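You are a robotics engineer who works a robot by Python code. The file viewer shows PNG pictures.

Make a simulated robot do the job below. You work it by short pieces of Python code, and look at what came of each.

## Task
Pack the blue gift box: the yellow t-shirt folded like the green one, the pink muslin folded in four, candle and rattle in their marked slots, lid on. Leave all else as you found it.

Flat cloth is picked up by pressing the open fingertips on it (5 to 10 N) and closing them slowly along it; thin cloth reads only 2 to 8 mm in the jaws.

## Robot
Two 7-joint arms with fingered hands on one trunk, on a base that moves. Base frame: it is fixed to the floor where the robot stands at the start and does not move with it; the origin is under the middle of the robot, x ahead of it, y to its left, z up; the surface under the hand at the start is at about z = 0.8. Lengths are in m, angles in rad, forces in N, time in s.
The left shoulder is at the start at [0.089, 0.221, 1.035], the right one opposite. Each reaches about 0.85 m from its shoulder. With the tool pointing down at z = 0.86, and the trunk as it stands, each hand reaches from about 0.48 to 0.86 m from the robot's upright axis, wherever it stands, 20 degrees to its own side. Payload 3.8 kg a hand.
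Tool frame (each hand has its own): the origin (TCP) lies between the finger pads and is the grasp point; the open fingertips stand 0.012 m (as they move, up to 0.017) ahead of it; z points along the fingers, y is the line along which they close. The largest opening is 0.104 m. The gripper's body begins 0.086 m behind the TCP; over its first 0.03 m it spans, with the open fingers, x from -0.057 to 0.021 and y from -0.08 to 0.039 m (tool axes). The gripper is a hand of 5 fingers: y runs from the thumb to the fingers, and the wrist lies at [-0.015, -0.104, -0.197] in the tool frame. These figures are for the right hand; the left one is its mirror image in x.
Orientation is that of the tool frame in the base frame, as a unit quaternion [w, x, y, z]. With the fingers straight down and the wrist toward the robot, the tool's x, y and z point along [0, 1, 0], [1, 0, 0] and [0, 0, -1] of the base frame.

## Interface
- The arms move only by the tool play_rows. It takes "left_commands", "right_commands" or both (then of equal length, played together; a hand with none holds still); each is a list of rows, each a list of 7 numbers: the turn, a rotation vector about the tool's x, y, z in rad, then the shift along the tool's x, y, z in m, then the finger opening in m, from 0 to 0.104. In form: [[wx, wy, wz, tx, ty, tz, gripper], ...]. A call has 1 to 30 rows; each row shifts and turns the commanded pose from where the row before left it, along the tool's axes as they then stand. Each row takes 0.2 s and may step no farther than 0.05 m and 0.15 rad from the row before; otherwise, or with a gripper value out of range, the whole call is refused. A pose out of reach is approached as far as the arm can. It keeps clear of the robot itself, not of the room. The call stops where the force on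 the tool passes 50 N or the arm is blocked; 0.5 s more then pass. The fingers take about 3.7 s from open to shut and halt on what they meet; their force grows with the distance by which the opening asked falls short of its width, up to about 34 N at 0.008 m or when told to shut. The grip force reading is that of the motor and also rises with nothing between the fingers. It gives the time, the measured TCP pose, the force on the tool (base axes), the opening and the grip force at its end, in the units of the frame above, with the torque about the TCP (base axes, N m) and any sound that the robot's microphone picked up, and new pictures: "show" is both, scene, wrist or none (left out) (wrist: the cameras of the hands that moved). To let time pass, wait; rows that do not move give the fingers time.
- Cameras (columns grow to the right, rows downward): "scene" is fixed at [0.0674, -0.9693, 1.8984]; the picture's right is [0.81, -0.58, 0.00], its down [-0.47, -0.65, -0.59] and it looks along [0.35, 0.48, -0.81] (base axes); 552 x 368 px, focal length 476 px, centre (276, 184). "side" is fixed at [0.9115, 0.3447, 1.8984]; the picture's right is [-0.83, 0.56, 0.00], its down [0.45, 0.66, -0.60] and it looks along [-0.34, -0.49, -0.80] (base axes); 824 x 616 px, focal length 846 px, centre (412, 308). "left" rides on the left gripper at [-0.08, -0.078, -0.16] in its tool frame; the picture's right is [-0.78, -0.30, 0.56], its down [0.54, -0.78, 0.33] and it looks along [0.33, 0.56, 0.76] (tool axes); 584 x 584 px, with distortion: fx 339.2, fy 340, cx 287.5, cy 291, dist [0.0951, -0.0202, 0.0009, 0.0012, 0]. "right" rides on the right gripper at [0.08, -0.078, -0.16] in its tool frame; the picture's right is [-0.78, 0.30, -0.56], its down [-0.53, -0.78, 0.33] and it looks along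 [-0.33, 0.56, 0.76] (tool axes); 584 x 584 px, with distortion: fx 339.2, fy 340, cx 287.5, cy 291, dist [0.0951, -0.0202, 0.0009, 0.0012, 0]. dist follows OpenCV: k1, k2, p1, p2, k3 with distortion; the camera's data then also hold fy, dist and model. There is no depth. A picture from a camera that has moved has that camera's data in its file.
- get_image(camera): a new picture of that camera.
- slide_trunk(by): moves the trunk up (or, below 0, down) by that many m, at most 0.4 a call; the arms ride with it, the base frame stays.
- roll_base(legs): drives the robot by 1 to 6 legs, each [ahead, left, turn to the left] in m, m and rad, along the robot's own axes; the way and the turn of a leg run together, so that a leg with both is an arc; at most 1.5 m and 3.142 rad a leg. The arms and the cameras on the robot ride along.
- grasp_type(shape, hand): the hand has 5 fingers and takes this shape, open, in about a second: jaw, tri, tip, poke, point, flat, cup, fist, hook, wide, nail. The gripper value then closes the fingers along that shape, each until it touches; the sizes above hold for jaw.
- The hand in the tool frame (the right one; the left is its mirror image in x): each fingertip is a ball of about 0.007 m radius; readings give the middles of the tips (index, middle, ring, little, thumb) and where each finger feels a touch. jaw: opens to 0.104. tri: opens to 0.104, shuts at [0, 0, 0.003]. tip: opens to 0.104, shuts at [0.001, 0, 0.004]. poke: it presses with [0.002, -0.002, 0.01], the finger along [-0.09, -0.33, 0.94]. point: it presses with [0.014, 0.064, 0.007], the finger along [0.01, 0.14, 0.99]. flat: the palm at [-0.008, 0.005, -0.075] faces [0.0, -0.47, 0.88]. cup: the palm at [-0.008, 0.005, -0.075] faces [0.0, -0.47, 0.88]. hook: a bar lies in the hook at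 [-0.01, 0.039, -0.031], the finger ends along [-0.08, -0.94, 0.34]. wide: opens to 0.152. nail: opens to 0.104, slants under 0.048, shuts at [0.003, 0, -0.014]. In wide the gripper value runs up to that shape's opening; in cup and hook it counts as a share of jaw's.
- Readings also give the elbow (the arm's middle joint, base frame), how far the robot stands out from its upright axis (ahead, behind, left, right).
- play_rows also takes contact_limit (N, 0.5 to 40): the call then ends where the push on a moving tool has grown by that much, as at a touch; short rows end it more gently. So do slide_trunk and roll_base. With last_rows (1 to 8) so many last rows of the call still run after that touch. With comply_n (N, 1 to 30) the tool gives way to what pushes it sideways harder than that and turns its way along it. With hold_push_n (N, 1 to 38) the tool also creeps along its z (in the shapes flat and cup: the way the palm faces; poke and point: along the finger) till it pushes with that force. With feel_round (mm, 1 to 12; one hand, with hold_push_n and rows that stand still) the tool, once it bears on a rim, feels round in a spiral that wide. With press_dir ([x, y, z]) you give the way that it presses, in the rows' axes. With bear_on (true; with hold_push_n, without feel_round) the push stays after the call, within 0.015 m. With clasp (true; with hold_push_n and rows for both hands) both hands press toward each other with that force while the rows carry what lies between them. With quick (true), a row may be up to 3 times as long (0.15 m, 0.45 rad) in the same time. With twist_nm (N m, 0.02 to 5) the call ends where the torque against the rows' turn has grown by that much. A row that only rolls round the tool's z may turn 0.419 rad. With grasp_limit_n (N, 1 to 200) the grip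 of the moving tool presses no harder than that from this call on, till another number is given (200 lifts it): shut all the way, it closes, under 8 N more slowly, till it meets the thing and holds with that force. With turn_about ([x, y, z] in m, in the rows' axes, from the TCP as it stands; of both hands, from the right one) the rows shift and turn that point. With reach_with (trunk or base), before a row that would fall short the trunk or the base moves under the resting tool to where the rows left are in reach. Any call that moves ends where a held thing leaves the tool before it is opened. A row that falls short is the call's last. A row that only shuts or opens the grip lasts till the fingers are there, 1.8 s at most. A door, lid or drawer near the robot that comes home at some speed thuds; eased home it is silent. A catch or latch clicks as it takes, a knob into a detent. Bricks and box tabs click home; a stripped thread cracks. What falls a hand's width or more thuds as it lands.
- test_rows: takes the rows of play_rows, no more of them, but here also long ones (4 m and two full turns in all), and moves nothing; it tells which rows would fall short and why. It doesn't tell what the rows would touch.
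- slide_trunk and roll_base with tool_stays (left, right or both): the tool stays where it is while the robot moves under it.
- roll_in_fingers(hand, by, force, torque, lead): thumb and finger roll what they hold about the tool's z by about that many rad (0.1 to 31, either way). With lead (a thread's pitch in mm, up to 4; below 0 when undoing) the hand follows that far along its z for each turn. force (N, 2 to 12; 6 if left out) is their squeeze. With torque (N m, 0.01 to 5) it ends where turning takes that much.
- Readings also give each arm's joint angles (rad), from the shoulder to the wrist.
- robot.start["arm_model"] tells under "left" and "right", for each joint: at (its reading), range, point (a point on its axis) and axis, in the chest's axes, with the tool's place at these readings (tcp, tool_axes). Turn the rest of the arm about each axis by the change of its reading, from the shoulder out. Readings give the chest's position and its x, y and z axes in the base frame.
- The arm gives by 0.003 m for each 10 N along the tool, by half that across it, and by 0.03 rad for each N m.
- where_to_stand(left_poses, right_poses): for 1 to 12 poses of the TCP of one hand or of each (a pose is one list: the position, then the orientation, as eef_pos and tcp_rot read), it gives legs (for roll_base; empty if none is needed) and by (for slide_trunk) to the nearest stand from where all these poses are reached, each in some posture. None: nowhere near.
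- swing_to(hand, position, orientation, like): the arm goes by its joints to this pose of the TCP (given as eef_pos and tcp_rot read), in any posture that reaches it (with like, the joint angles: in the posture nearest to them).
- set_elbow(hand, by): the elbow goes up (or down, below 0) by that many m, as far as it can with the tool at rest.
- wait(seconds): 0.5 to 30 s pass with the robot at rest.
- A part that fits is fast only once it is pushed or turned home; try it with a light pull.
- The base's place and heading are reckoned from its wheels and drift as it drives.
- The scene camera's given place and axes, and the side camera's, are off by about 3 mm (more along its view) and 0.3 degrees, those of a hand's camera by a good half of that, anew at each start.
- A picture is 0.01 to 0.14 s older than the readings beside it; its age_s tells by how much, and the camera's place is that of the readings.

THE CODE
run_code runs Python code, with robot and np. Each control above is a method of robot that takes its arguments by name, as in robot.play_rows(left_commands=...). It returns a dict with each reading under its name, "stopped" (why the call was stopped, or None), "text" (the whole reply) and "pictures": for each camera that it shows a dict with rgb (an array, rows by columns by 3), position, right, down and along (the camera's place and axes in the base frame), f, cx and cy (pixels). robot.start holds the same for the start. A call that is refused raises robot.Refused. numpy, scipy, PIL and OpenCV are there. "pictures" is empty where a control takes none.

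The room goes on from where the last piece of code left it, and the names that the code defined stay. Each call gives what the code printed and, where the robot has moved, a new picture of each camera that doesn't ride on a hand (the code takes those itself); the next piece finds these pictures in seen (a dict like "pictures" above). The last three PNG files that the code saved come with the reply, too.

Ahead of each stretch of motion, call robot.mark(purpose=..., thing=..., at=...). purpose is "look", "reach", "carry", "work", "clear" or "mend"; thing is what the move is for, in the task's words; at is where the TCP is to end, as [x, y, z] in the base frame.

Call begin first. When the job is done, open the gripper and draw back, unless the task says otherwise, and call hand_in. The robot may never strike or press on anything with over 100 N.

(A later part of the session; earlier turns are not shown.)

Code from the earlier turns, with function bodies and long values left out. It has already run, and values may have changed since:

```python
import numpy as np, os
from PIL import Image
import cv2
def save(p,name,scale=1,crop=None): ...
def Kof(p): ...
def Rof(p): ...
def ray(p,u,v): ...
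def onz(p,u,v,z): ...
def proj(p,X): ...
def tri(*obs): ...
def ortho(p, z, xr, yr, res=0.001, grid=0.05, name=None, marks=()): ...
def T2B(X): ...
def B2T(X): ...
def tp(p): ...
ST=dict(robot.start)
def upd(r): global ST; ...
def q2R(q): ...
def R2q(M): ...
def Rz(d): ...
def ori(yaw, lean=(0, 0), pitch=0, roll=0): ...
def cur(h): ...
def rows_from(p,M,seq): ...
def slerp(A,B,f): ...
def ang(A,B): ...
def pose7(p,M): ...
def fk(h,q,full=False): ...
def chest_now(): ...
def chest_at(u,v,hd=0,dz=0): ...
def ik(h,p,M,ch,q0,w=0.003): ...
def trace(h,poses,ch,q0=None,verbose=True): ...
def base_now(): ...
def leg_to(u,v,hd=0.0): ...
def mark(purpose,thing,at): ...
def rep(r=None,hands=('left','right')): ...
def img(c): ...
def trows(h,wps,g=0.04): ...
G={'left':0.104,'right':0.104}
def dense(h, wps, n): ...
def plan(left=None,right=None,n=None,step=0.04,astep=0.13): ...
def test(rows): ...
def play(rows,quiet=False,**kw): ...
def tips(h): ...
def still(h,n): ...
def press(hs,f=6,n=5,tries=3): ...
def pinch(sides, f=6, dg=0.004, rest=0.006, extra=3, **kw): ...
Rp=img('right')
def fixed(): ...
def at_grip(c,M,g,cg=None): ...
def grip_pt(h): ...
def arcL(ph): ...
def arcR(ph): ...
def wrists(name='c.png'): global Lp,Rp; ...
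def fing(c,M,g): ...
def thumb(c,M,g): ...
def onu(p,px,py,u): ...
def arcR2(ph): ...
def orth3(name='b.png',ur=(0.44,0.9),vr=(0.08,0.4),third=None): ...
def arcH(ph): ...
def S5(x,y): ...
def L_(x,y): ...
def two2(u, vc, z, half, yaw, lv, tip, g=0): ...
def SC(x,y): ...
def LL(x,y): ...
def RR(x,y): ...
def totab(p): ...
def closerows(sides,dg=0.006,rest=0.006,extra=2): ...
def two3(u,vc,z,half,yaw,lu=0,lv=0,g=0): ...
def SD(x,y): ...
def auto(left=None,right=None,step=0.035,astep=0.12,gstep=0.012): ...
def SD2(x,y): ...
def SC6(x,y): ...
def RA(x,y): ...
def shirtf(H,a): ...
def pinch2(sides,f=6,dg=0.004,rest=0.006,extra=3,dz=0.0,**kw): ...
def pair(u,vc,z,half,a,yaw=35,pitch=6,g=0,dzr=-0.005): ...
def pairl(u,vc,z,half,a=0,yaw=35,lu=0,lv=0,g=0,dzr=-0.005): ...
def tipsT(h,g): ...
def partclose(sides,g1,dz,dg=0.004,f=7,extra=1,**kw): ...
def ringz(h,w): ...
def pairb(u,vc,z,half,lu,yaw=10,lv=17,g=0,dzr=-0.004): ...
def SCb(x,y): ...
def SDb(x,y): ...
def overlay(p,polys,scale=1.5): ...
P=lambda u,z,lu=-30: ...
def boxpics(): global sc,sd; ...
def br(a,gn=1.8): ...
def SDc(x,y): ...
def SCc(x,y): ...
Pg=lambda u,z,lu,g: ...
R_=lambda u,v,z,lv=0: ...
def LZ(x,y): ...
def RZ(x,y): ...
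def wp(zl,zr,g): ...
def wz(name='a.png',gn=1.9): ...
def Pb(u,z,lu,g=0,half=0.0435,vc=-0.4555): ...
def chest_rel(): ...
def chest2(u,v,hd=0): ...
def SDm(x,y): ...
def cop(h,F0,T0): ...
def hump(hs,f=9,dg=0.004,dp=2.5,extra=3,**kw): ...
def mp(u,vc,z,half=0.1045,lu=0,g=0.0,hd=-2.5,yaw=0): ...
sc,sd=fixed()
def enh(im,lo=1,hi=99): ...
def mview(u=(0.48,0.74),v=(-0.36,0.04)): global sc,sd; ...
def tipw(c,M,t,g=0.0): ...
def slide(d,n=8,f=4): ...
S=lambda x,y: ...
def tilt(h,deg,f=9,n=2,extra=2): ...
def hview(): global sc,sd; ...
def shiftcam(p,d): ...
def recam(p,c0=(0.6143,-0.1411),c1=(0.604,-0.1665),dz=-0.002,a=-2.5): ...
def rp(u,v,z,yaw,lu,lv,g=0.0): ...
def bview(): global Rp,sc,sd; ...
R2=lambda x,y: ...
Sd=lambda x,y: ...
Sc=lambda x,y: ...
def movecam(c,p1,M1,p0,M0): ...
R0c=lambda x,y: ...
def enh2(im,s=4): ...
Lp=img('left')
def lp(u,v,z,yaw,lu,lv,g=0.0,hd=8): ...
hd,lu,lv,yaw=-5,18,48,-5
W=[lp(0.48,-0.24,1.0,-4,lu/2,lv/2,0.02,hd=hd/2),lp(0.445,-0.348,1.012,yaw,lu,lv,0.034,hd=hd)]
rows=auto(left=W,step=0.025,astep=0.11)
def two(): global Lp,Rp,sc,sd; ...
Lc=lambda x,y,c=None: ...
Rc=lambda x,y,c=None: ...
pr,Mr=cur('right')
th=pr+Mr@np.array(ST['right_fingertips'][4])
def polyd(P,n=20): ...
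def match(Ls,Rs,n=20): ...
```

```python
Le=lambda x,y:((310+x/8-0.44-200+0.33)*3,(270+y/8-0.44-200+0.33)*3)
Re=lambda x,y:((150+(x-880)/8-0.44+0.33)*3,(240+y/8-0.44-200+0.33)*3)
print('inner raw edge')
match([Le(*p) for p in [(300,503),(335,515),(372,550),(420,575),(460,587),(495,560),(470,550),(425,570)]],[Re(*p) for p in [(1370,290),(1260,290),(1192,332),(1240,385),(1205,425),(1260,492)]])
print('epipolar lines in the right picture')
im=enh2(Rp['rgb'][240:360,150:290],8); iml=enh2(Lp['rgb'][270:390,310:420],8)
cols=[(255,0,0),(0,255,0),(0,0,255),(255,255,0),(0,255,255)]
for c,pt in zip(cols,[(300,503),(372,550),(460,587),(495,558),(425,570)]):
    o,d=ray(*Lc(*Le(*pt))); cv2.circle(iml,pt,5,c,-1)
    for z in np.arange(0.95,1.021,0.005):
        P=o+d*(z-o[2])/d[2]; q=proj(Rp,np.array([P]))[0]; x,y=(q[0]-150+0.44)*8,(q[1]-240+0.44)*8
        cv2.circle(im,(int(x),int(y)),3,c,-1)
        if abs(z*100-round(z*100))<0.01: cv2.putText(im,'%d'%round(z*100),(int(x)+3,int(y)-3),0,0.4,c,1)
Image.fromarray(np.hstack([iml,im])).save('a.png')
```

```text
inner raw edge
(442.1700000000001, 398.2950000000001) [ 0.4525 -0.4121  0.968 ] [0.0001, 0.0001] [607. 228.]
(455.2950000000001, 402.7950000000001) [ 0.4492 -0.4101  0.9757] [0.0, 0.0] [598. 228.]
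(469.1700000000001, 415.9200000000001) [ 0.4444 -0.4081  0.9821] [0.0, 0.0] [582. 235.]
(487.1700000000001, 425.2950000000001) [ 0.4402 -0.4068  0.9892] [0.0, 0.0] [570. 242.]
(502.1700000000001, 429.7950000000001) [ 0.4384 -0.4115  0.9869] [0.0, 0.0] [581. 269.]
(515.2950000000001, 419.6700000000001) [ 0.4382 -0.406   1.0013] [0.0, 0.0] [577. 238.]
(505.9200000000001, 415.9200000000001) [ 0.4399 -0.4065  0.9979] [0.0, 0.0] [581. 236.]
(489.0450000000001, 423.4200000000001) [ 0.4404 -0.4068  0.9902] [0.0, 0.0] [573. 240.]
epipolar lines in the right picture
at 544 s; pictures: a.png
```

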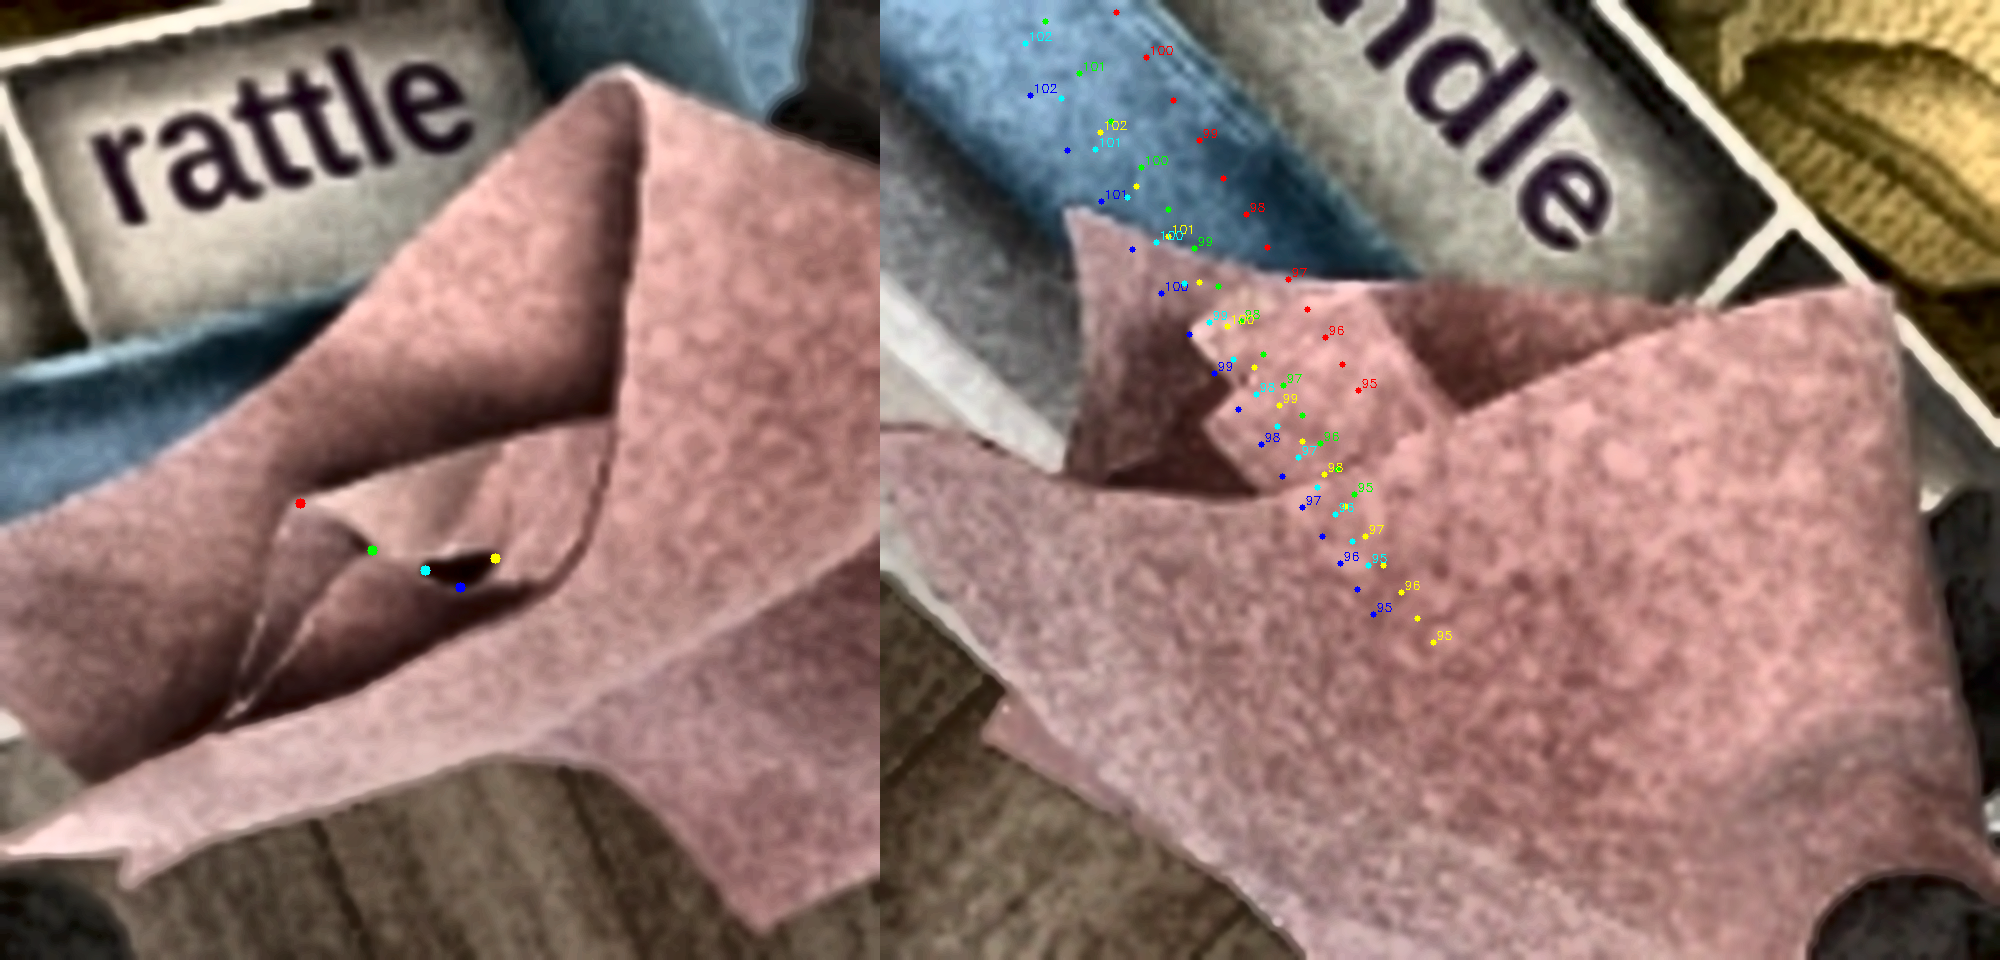

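```python
R=[rp(0.435,-0.40,1.0,12,13,4),rp(0.425,-0.29,0.975,14,12,2),rp(0.425,-0.24,0.91,15,12,0),rp(0.44,-0.235,0.865,15,14,0),rp(0.49,-0.235,0.848,15,18,0),rp(0.56,-0.235,0.836,15,20,0),rp(0.625,-0.235,0.826,15,20,0)]
L=[lp(0.46,-0.25,1.01,-5,14,38,0.03,hd=-5),lp(0.50,-0.11,0.99,-8,8,20,0.015,hd=-5),lp(0.53,-0.04,0.965,-15,3,10,0.0,hd=-5),lp(0.55,-0.02,0.95,-20,0,5,0.0,hd=-5),lp(0.565,-0.02,0.94,-25,0,3,0.0,hd=-5),lp(0.58,-0.025,0.93,-30,0,0,0.0,hd=-5),lp(0.59,-0.03,0.925,-35,0,0,0.0,hd=-5)]
rows=auto(left=L,right=R,step=0.028,astep=0.13); print(len(rows['left_commands']))
if len(rows['left_commands'])<=30: test(rows)
```

```text
21
rows 21 | right hand would fall short: row 21 (row 21: joint 2 at its end (1 is at the shoulder); short by 0.004 m and 0.0 rad; the last pose is in reach with the trunk moved by -0.15 m; with reach_with the robot looks for a place from which the rows are in reach)
at 544 s; pictures: scene, side
```

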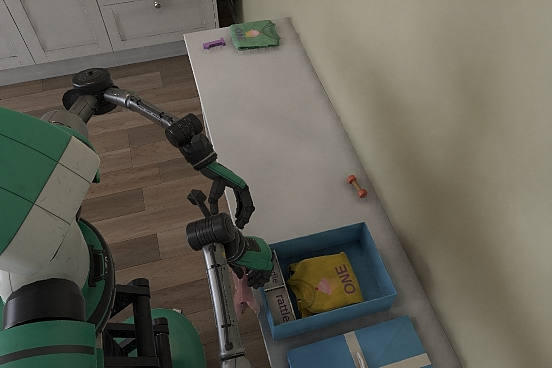

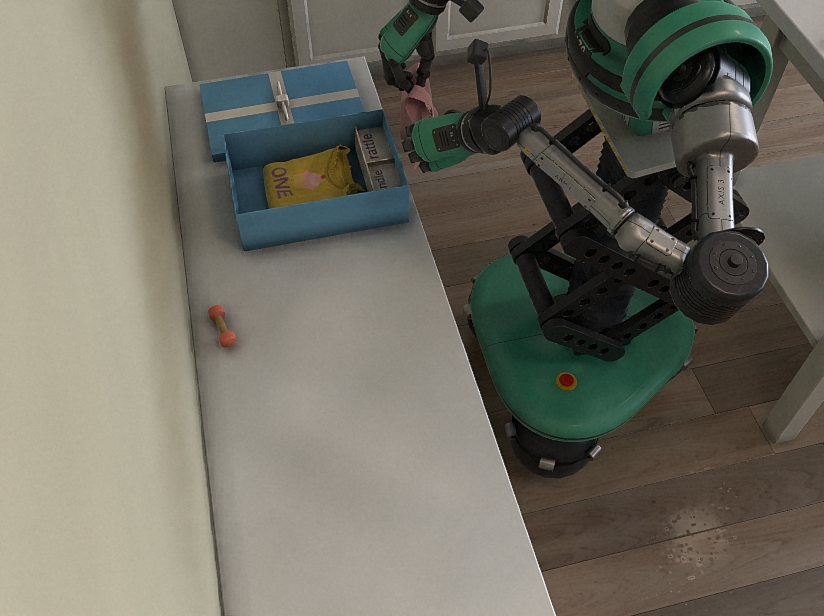

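```python
mark('mend','pink muslin',(0.63,-0.225,0.826))
leg=leg_to(0.065,-0.245,np.radians(-2.8)); print(leg)
r=upd(robot.roll_base(legs=[leg])); print(r['stopped'],base_now(),cur('right')[0],cur('left')[0])
R=[rp(0.43,-0.26,0.96,14,12,2),rp(0.43,-0.23,0.90,15,12,0),rp(0.445,-0.225,0.865,15,14,0),rp(0.495,-0.225,0.848,15,18,0),rp(0.565,-0.225,0.836,15,22,0),rp(0.635,-0.225,0.826,15,24,0)]
L=[lp(0.48,-0.10,1.0,-5,12,32,0.025,hd=-5),lp(0.52,-0.03,0.98,-10,6,16,0.012,hd=-5),lp(0.55,-0.01,0.96,-20,2,7,0.0,hd=-5),lp(0.57,-0.01,0.945,-28,0,3,0.0,hd=-5),lp(0.585,-0.015,0.935,-35,0,0,0.0,hd=-5),lp(0.60,-0.02,0.925,-42,0,0,0.0,hd=-5)]
rows=auto(left=L,right=R,step=0.018,astep=0.13); print(len(rows['left_commands'])); test(rows)
```

```text
[-0.0017500535182281983, 0.1561489229806299, 0.001319601293298514]
None (np.float64(0.06348931135733185), np.float64(-0.24798499418991415), np.float64(-0.05118882034913974)) [ 0.4448 -0.3131  1.0009] [ 0.4496 -0.1911  1.0124]
24
rows 24 | every row is in reach
at 547 s; pictures: scene, side
```

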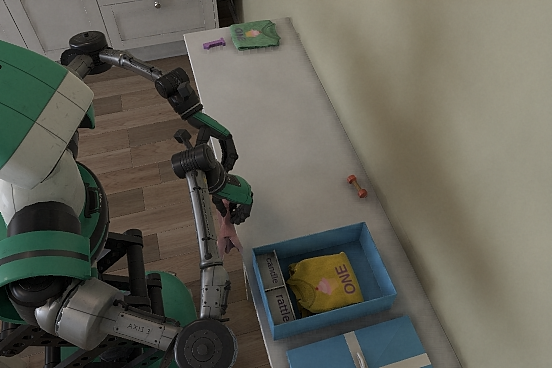

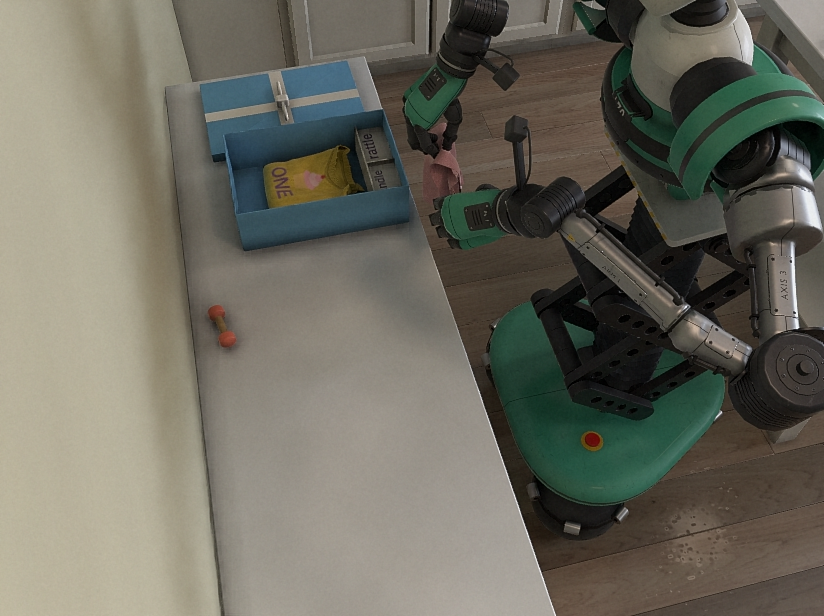

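```python
r=play(rows)
def pview(u=(0.47,0.72),v=(-0.34,-0.08),zl=0.807,zr=0.801):
    global sc,sd,Lp,Rp
    Lp=img('left'); Rp=img('right'); sc,sd=fixed()
    a=ortho(Lp,zl,u,v,0.0003,0.02); b=ortho(Rp,zr,u,v,0.0003,0.02)
    save(br(np.hstack([a,b]),1.3),'a.png',1)
    save(np.hstack([enh2(Lp['rgb'],1.5),enh2(Rp['rgb'],1.5)]),'c.png',1)
    save(br(sd['rgb'][200:380,290:470],1.4),'b.png',5)
pview()
```

```text
left p [ 0.6002 -0.0212  0.9256] z [-0.  0. -1.] y [ 0.68 -0.73 -0.  ] F [-0.3 -0.5 -0.4] open 0.0 gf 3.2 q [ 0.92  1.09 -0.68  1.81  1.43 -1.17 -0.26] elb [0.26 0.22 1.06]
right p [ 0.6351 -0.226   0.8262] z [-0.41  0.02 -0.91] y [ 0.89  0.22 -0.39] F [0.  0.5 1. ] open 0.0029 gf 13.6 q [ 1.38  0.12 -1.34  1.01  1.15 -1.29  0.63] elb [ 0.38 -0.49  1.06]
  > t: 553.6
  > left joints allow a turn about the tool's z of: [2.618, -3.142]
  > right joints allow a turn about the tool's z of: [0.873, -0.873]
at 554 s; pictures: scene, side, a.png, c.png, b.png
```

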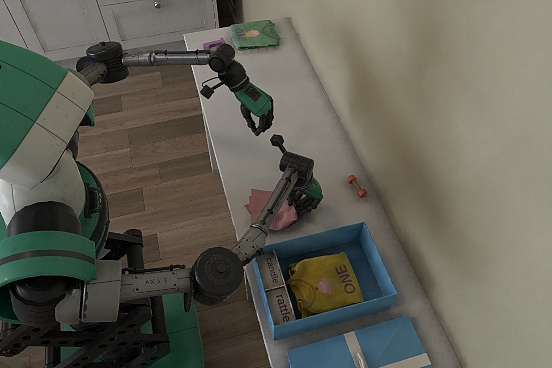

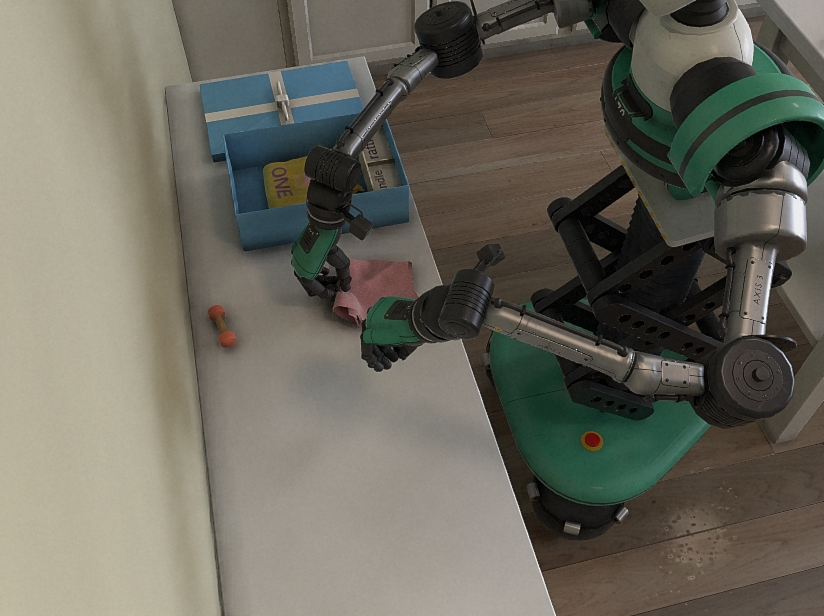

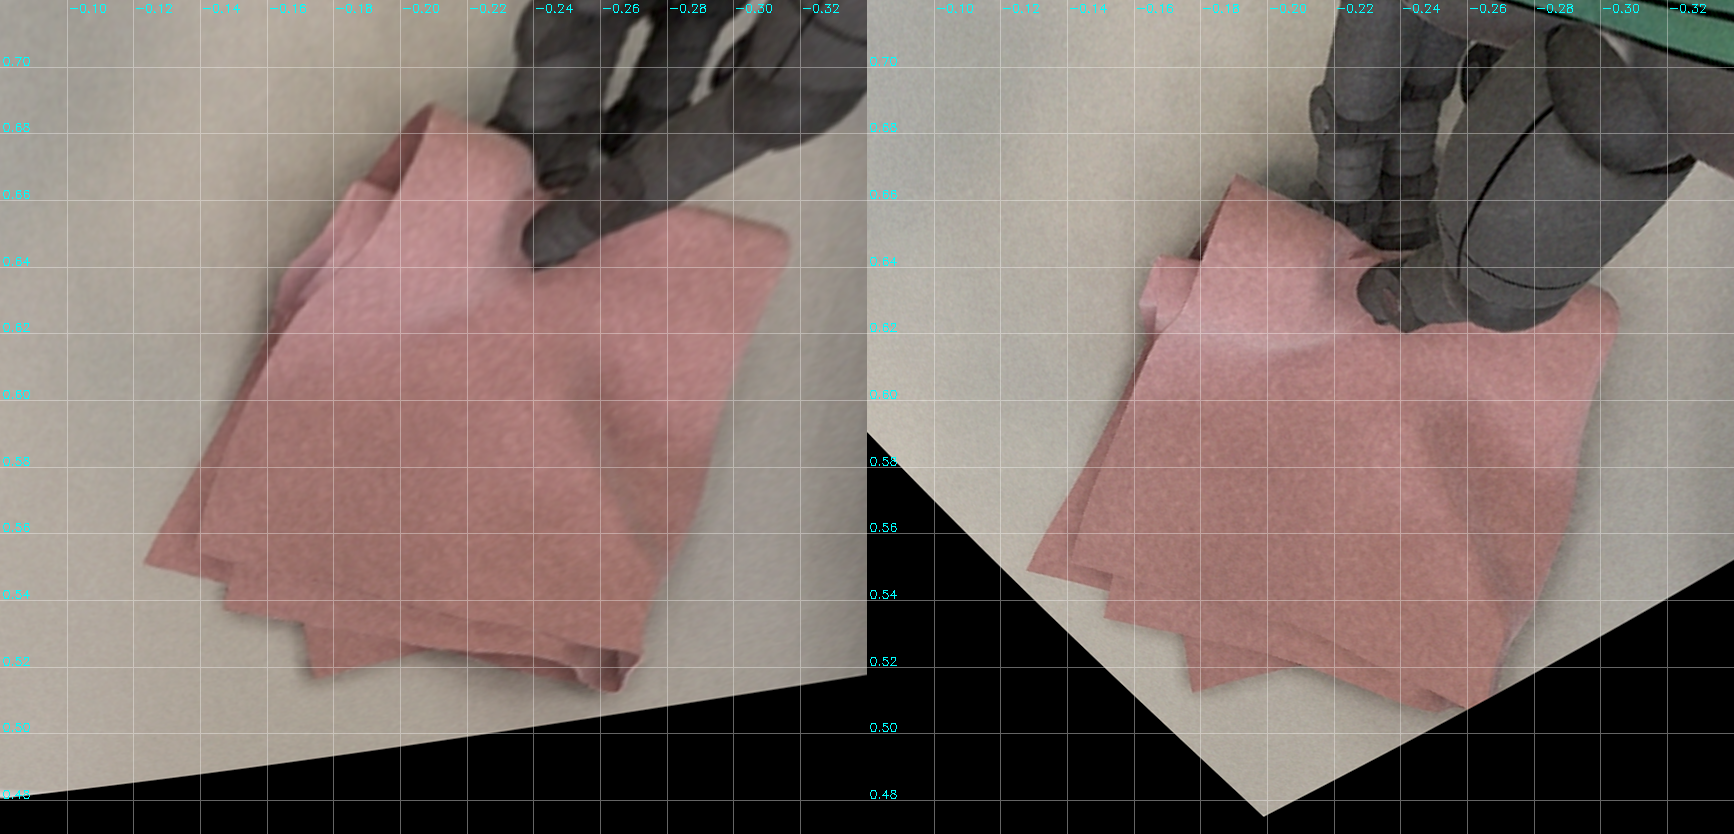

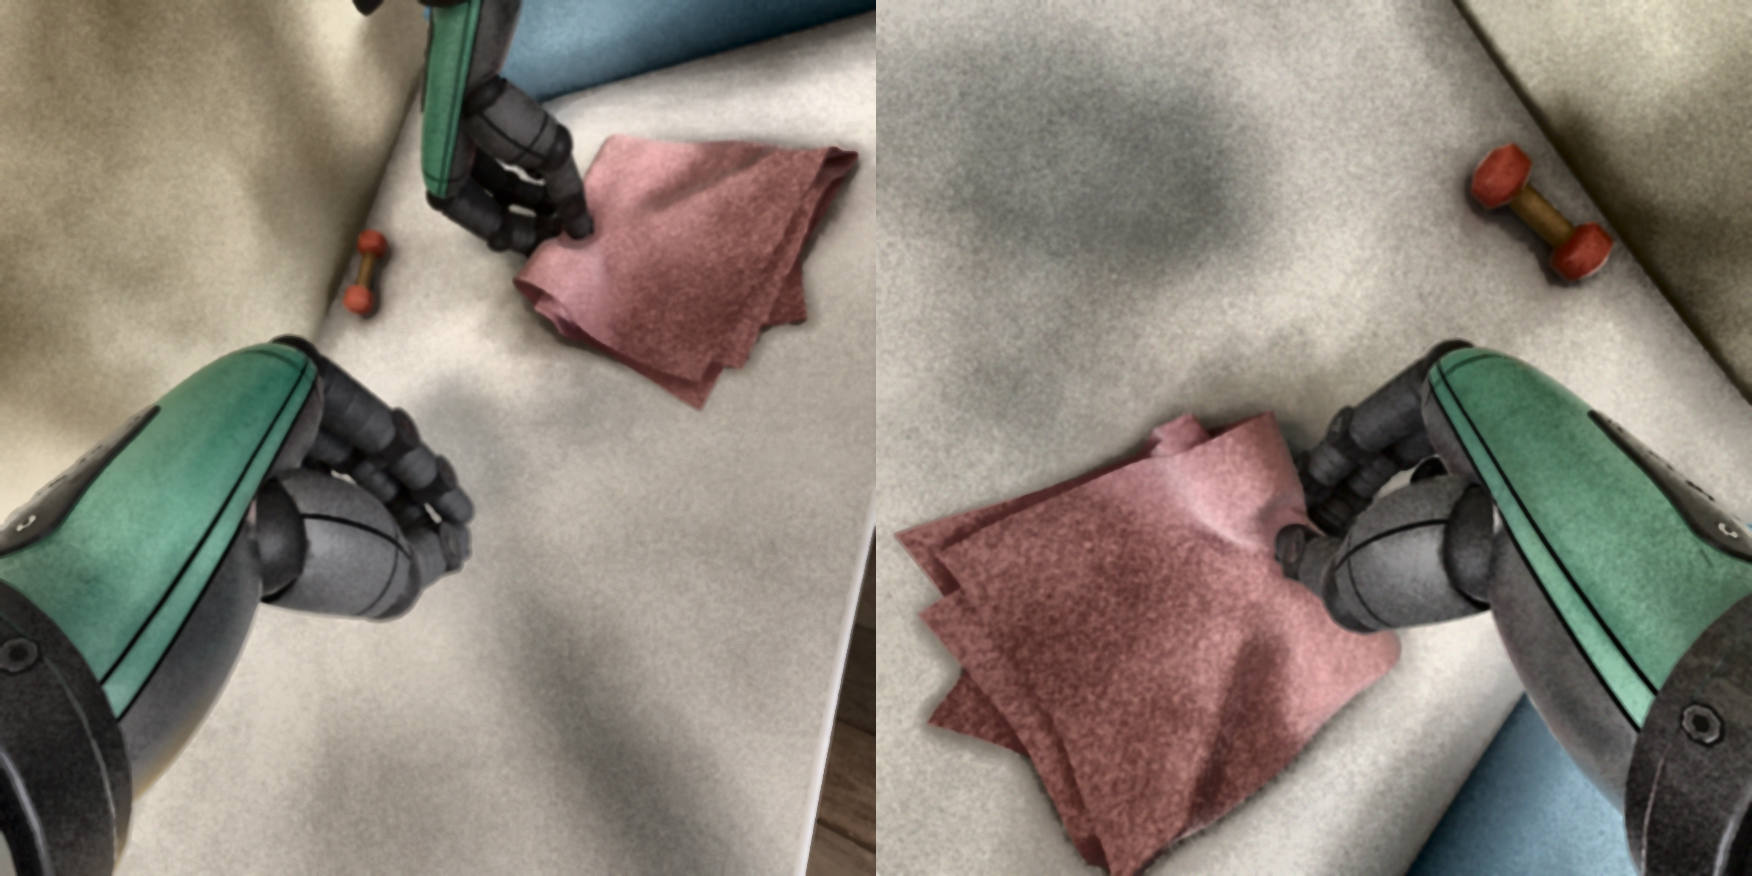

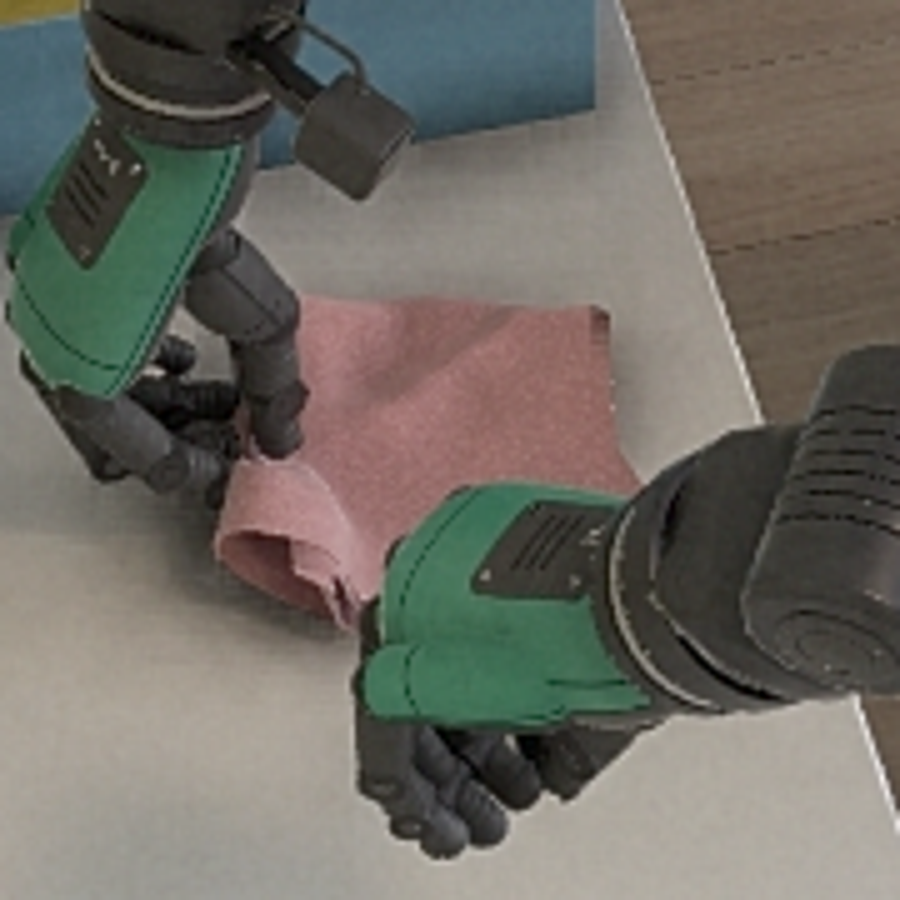

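```python
def twopt(th,ix,z,roll=4,pitch=0.0):
    th=np.array(th,float); ix=np.array(ix,float); D=np.linalg.norm(ix-th); d=np.sqrt(D*D-0.0055**2)
    yaw=np.degrees(np.arctan2(*(ix-th)[::-1]))+np.degrees(np.arcsin(0.0055/D))
    M=ori(yaw,pitch=pitch,roll=roll); g=d-0.0148
    p=np.array([th[0],th[1],z])-M@np.array([0,-d/2,0.0035])
    return p,M,g
for rl in(4,-4):
    p,M,g=twopt((0.5225,-0.179),(0.564,-0.146),0.83,roll=rl); print(rl,p,g,'index',p+M@[-0.0055,g/2+0.007,0.0036],'middle',p+M@[0.0115,g/2+0.007,0.0043])
```

```text
4 [ 0.5415 -0.1607  0.8335] 0.03793518749374082 index [ 0.5637 -0.1463  0.8295] middle [ 0.5518 -0.1341  0.83  ]
-4 [ 0.5412 -0.1604  0.8335] 0.03793518749374082 index [ 0.5637 -0.1463  0.8303] middle [ 0.5519 -0.1342  0.8284]
at 554 s; pictures: none, as the robot has not moved
```

```python
mark('mend','pink muslin',(0.5415,-0.161,0.815))
p,M,g=twopt((0.5225,-0.179),(0.564,-0.146),0.835,roll=5,pitch=1.0)
W=[(np.array([0.55,-0.08,0.895]),ori(0),0.02),(p+[0,0.005,0.02],M,g),(p,M,g)]
rows=auto(left=W,step=0.022,astep=0.13); test(rows)
r=play(rows)
pview()
def tipm(h):
    p,M=cur(h); return [(p+M@np.array(t)).round(4) for t in ST[h+'_fingertips']]
print(tipm('left'))
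a=ortho(Lp,0.806,(0.49,0.61),(-0.23,-0.10),0.00015,0.01,marks=tipm('left')); save(enh2(a,1),'a.png',1)
```

```text
rows 14 | every row is in reach
left p [ 0.5418 -0.1611  0.8384] z [-0.05  0.07 -1.  ] y [0.72 0.7  0.02] F [-0.1 -0.4 -0.2] open 0.036 gf 0.1 q [ 1.35  0.51 -1.52  1.85  0.7  -1.95  2.04] elb [0.38 0.08 1.06]
  > t: 557.1
  > left joints allow a turn about the tool's z of: [3.84, -0.698]
[array([ 0.5637, -0.147 ,  0.8341]), array([ 0.5522, -0.1352,  0.8355]), array([ 0.5412, -0.123 ,  0.8405]), array([ 0.5329, -0.1115,  0.8551]), array([ 0.5227, -0.179 ,  0.8349])]
at 557 s; pictures: scene, side, c.png, b.png, a.png
```

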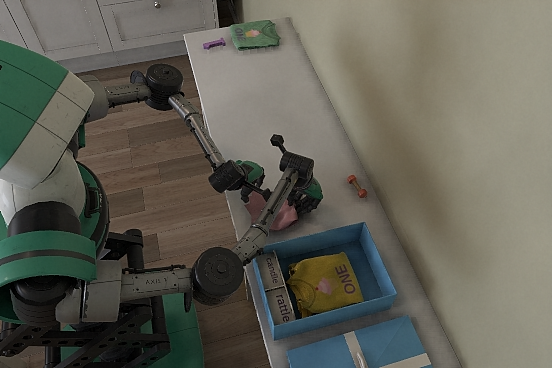

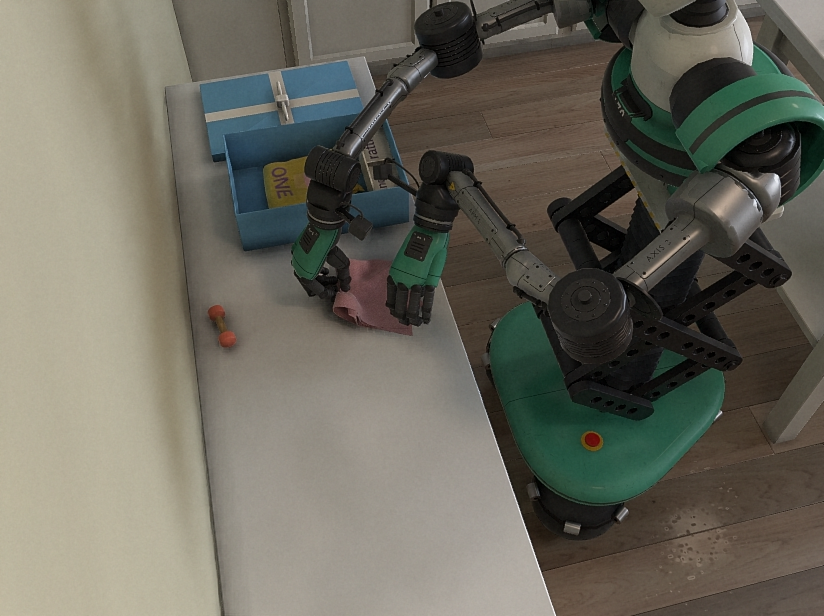

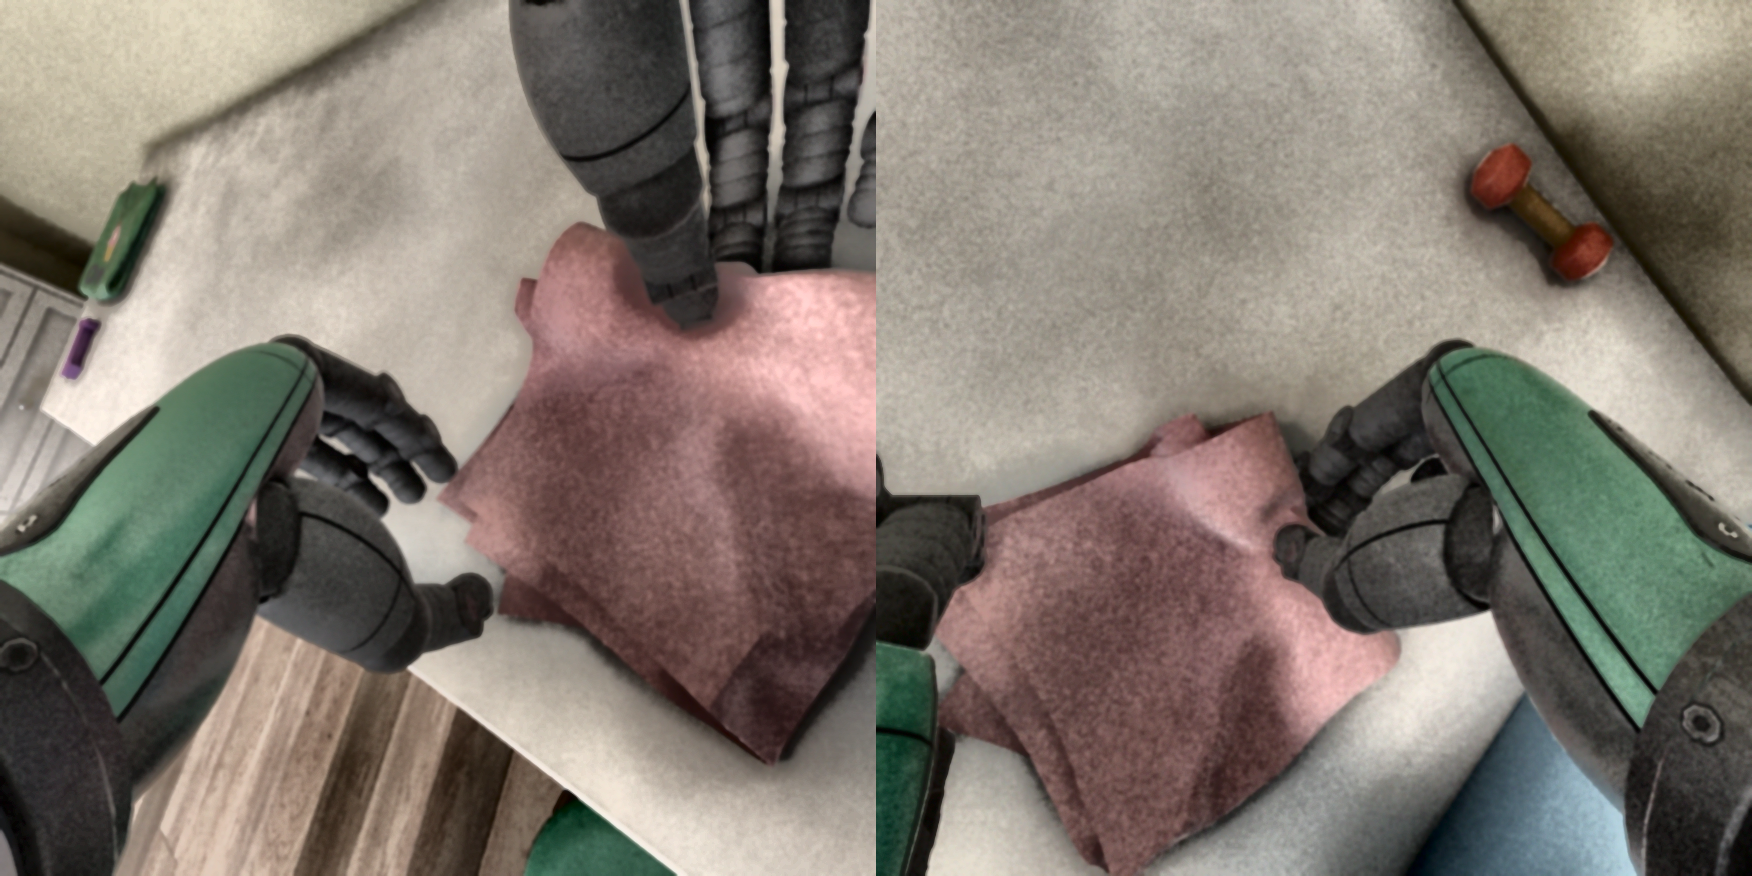

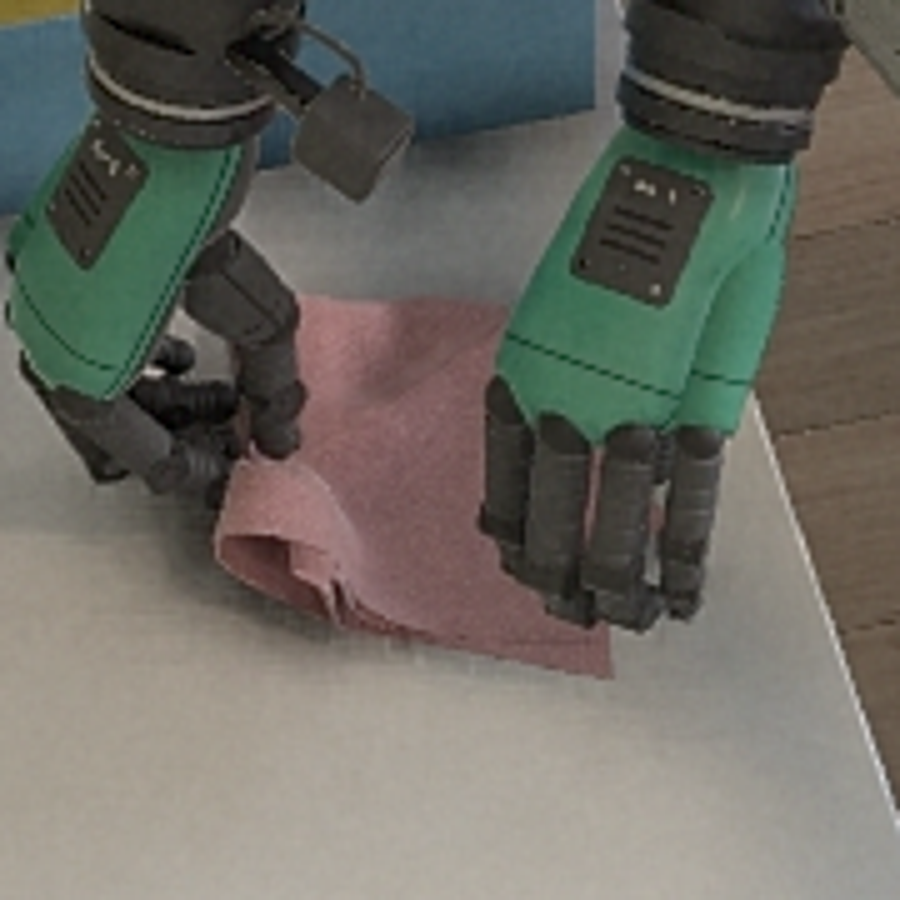

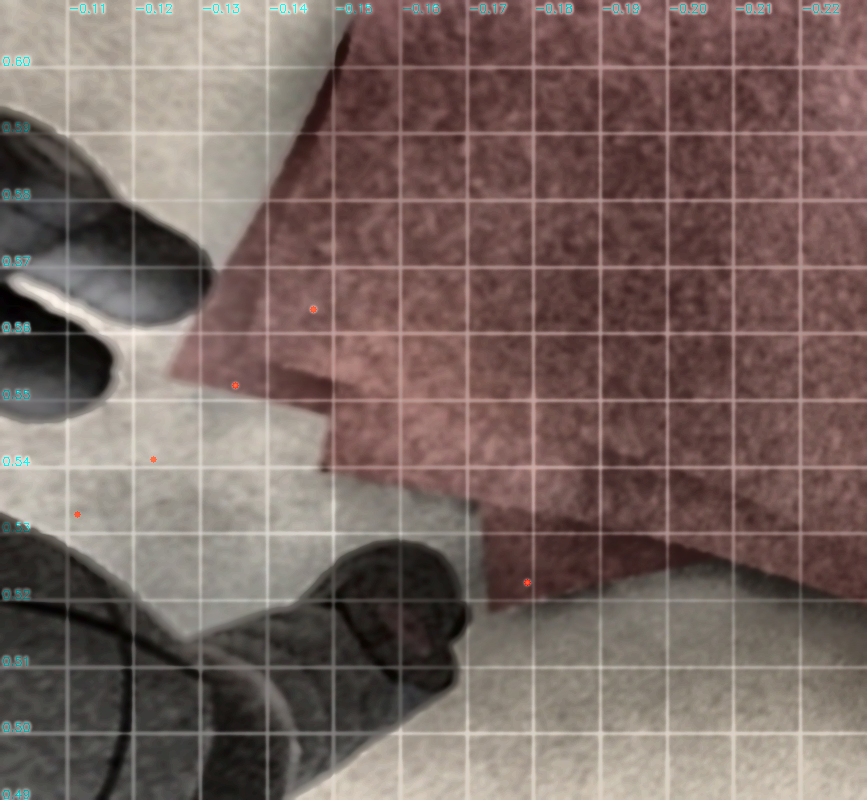

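```python
p,M,g=twopt((0.525,-0.1785),(0.566,-0.145),0.8155,roll=5,pitch=1.0)
r=play(auto(left=[(p,M,G['left'])],step=0.01),quiet=True)
F0=np.array(ST['left_ft_force']); T0=np.array(ST['left_ft_torque'])
press(['left'],f=5,n=4)
print(cop('left',F0,T0)); print(tipm('left'))
def lzoom(u=(0.49,0.61),v=(-0.23,-0.10)):
    global Lp,Rp
    Lp=img('left'); Rp=img('right')
    a=ortho(Lp,0.806,u,v,0.00015,0.01,marks=tipm('left')); b=ortho(Rp,0.801,u,v,0.00015,0.01); save(np.hstack([enh2(a,1),enh2(b,1)]),'a.png',1)
lzoom()
```

```text
left p [ 0.5437 -0.1597  0.8155] z [-0.04  0.07 -1.  ] y [0.71 0.71 0.02] F [ 0.4 -0.8  4.8] open 0.0362 gf 0.0 q [ 1.31  0.51 -1.54  1.82  0.66 -1.92  2.05] elb [0.38 0.08 1.05]
(0.027, -0.0043, array([-0.1,  0.2, -5.2]))
[array([ 0.5655, -0.1452,  0.8114]), array([ 0.5538, -0.1336,  0.8127]), array([ 0.5426, -0.1216,  0.8176]), array([ 0.534 , -0.1102,  0.8322]), array([ 0.5249, -0.1778,  0.8119])]
at 559 s; pictures: scene, side, a.png
```

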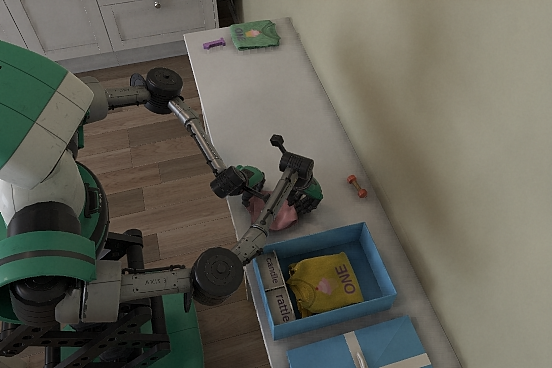

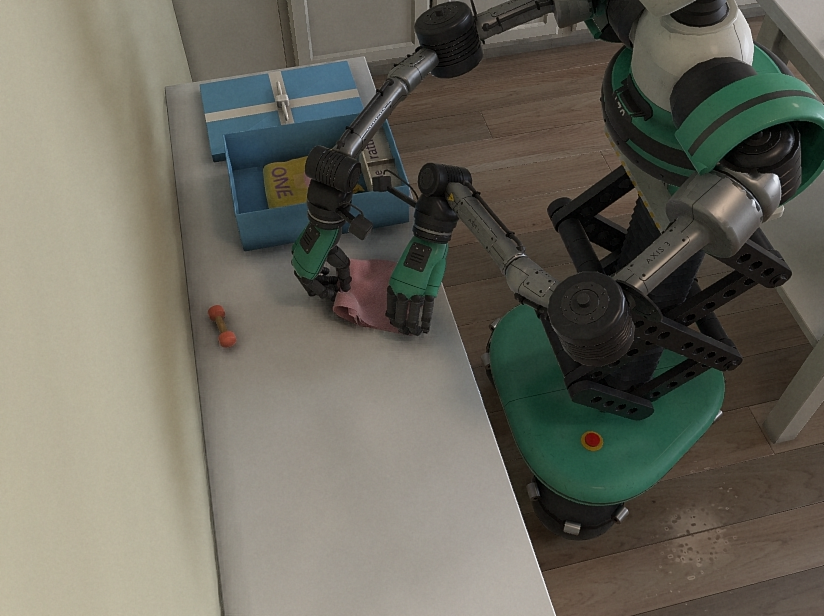

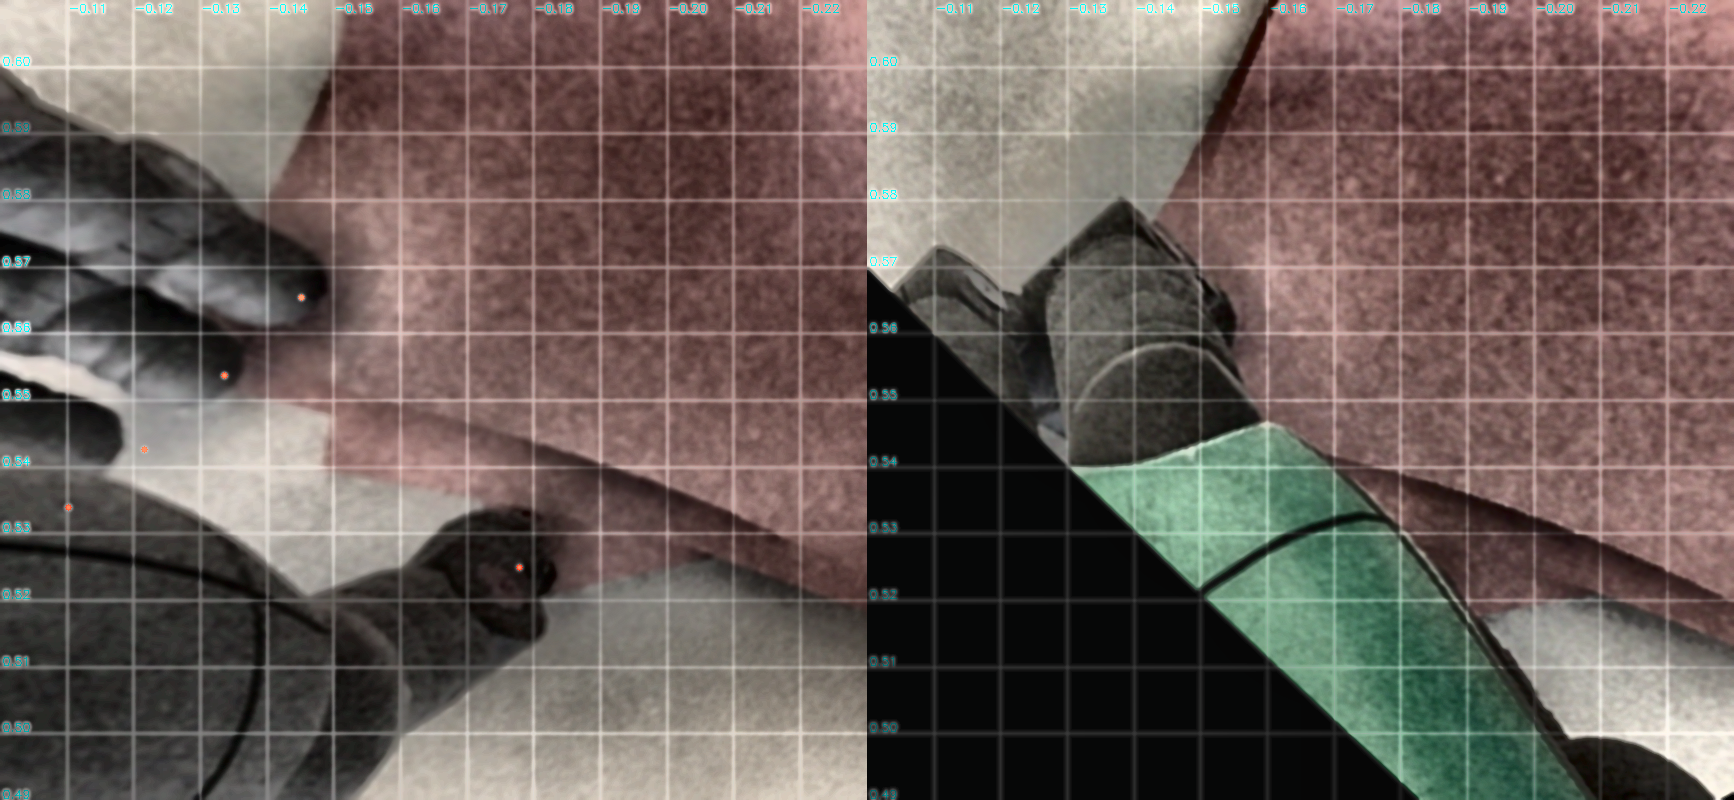

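```python
tilt('left',1.2,f=6); c=cop('left',F0,T0); print(c)
if c[0]>0.012:
    tilt('left',0.9,f=6); c=cop('left',F0,T0); print(c)
print(tipm('left'))
```

```text
(-0.0295, -0.0104, array([ 1.2,  0.5, -6.1]))
[array([ 0.5668, -0.1444,  0.8124]), array([ 0.5537, -0.1337,  0.8134]), array([ 0.5425, -0.1216,  0.8184]), array([ 0.5339, -0.1104,  0.833 ]), array([ 0.524 , -0.1786,  0.8118])]
at 560 s; pictures: scene, side
```

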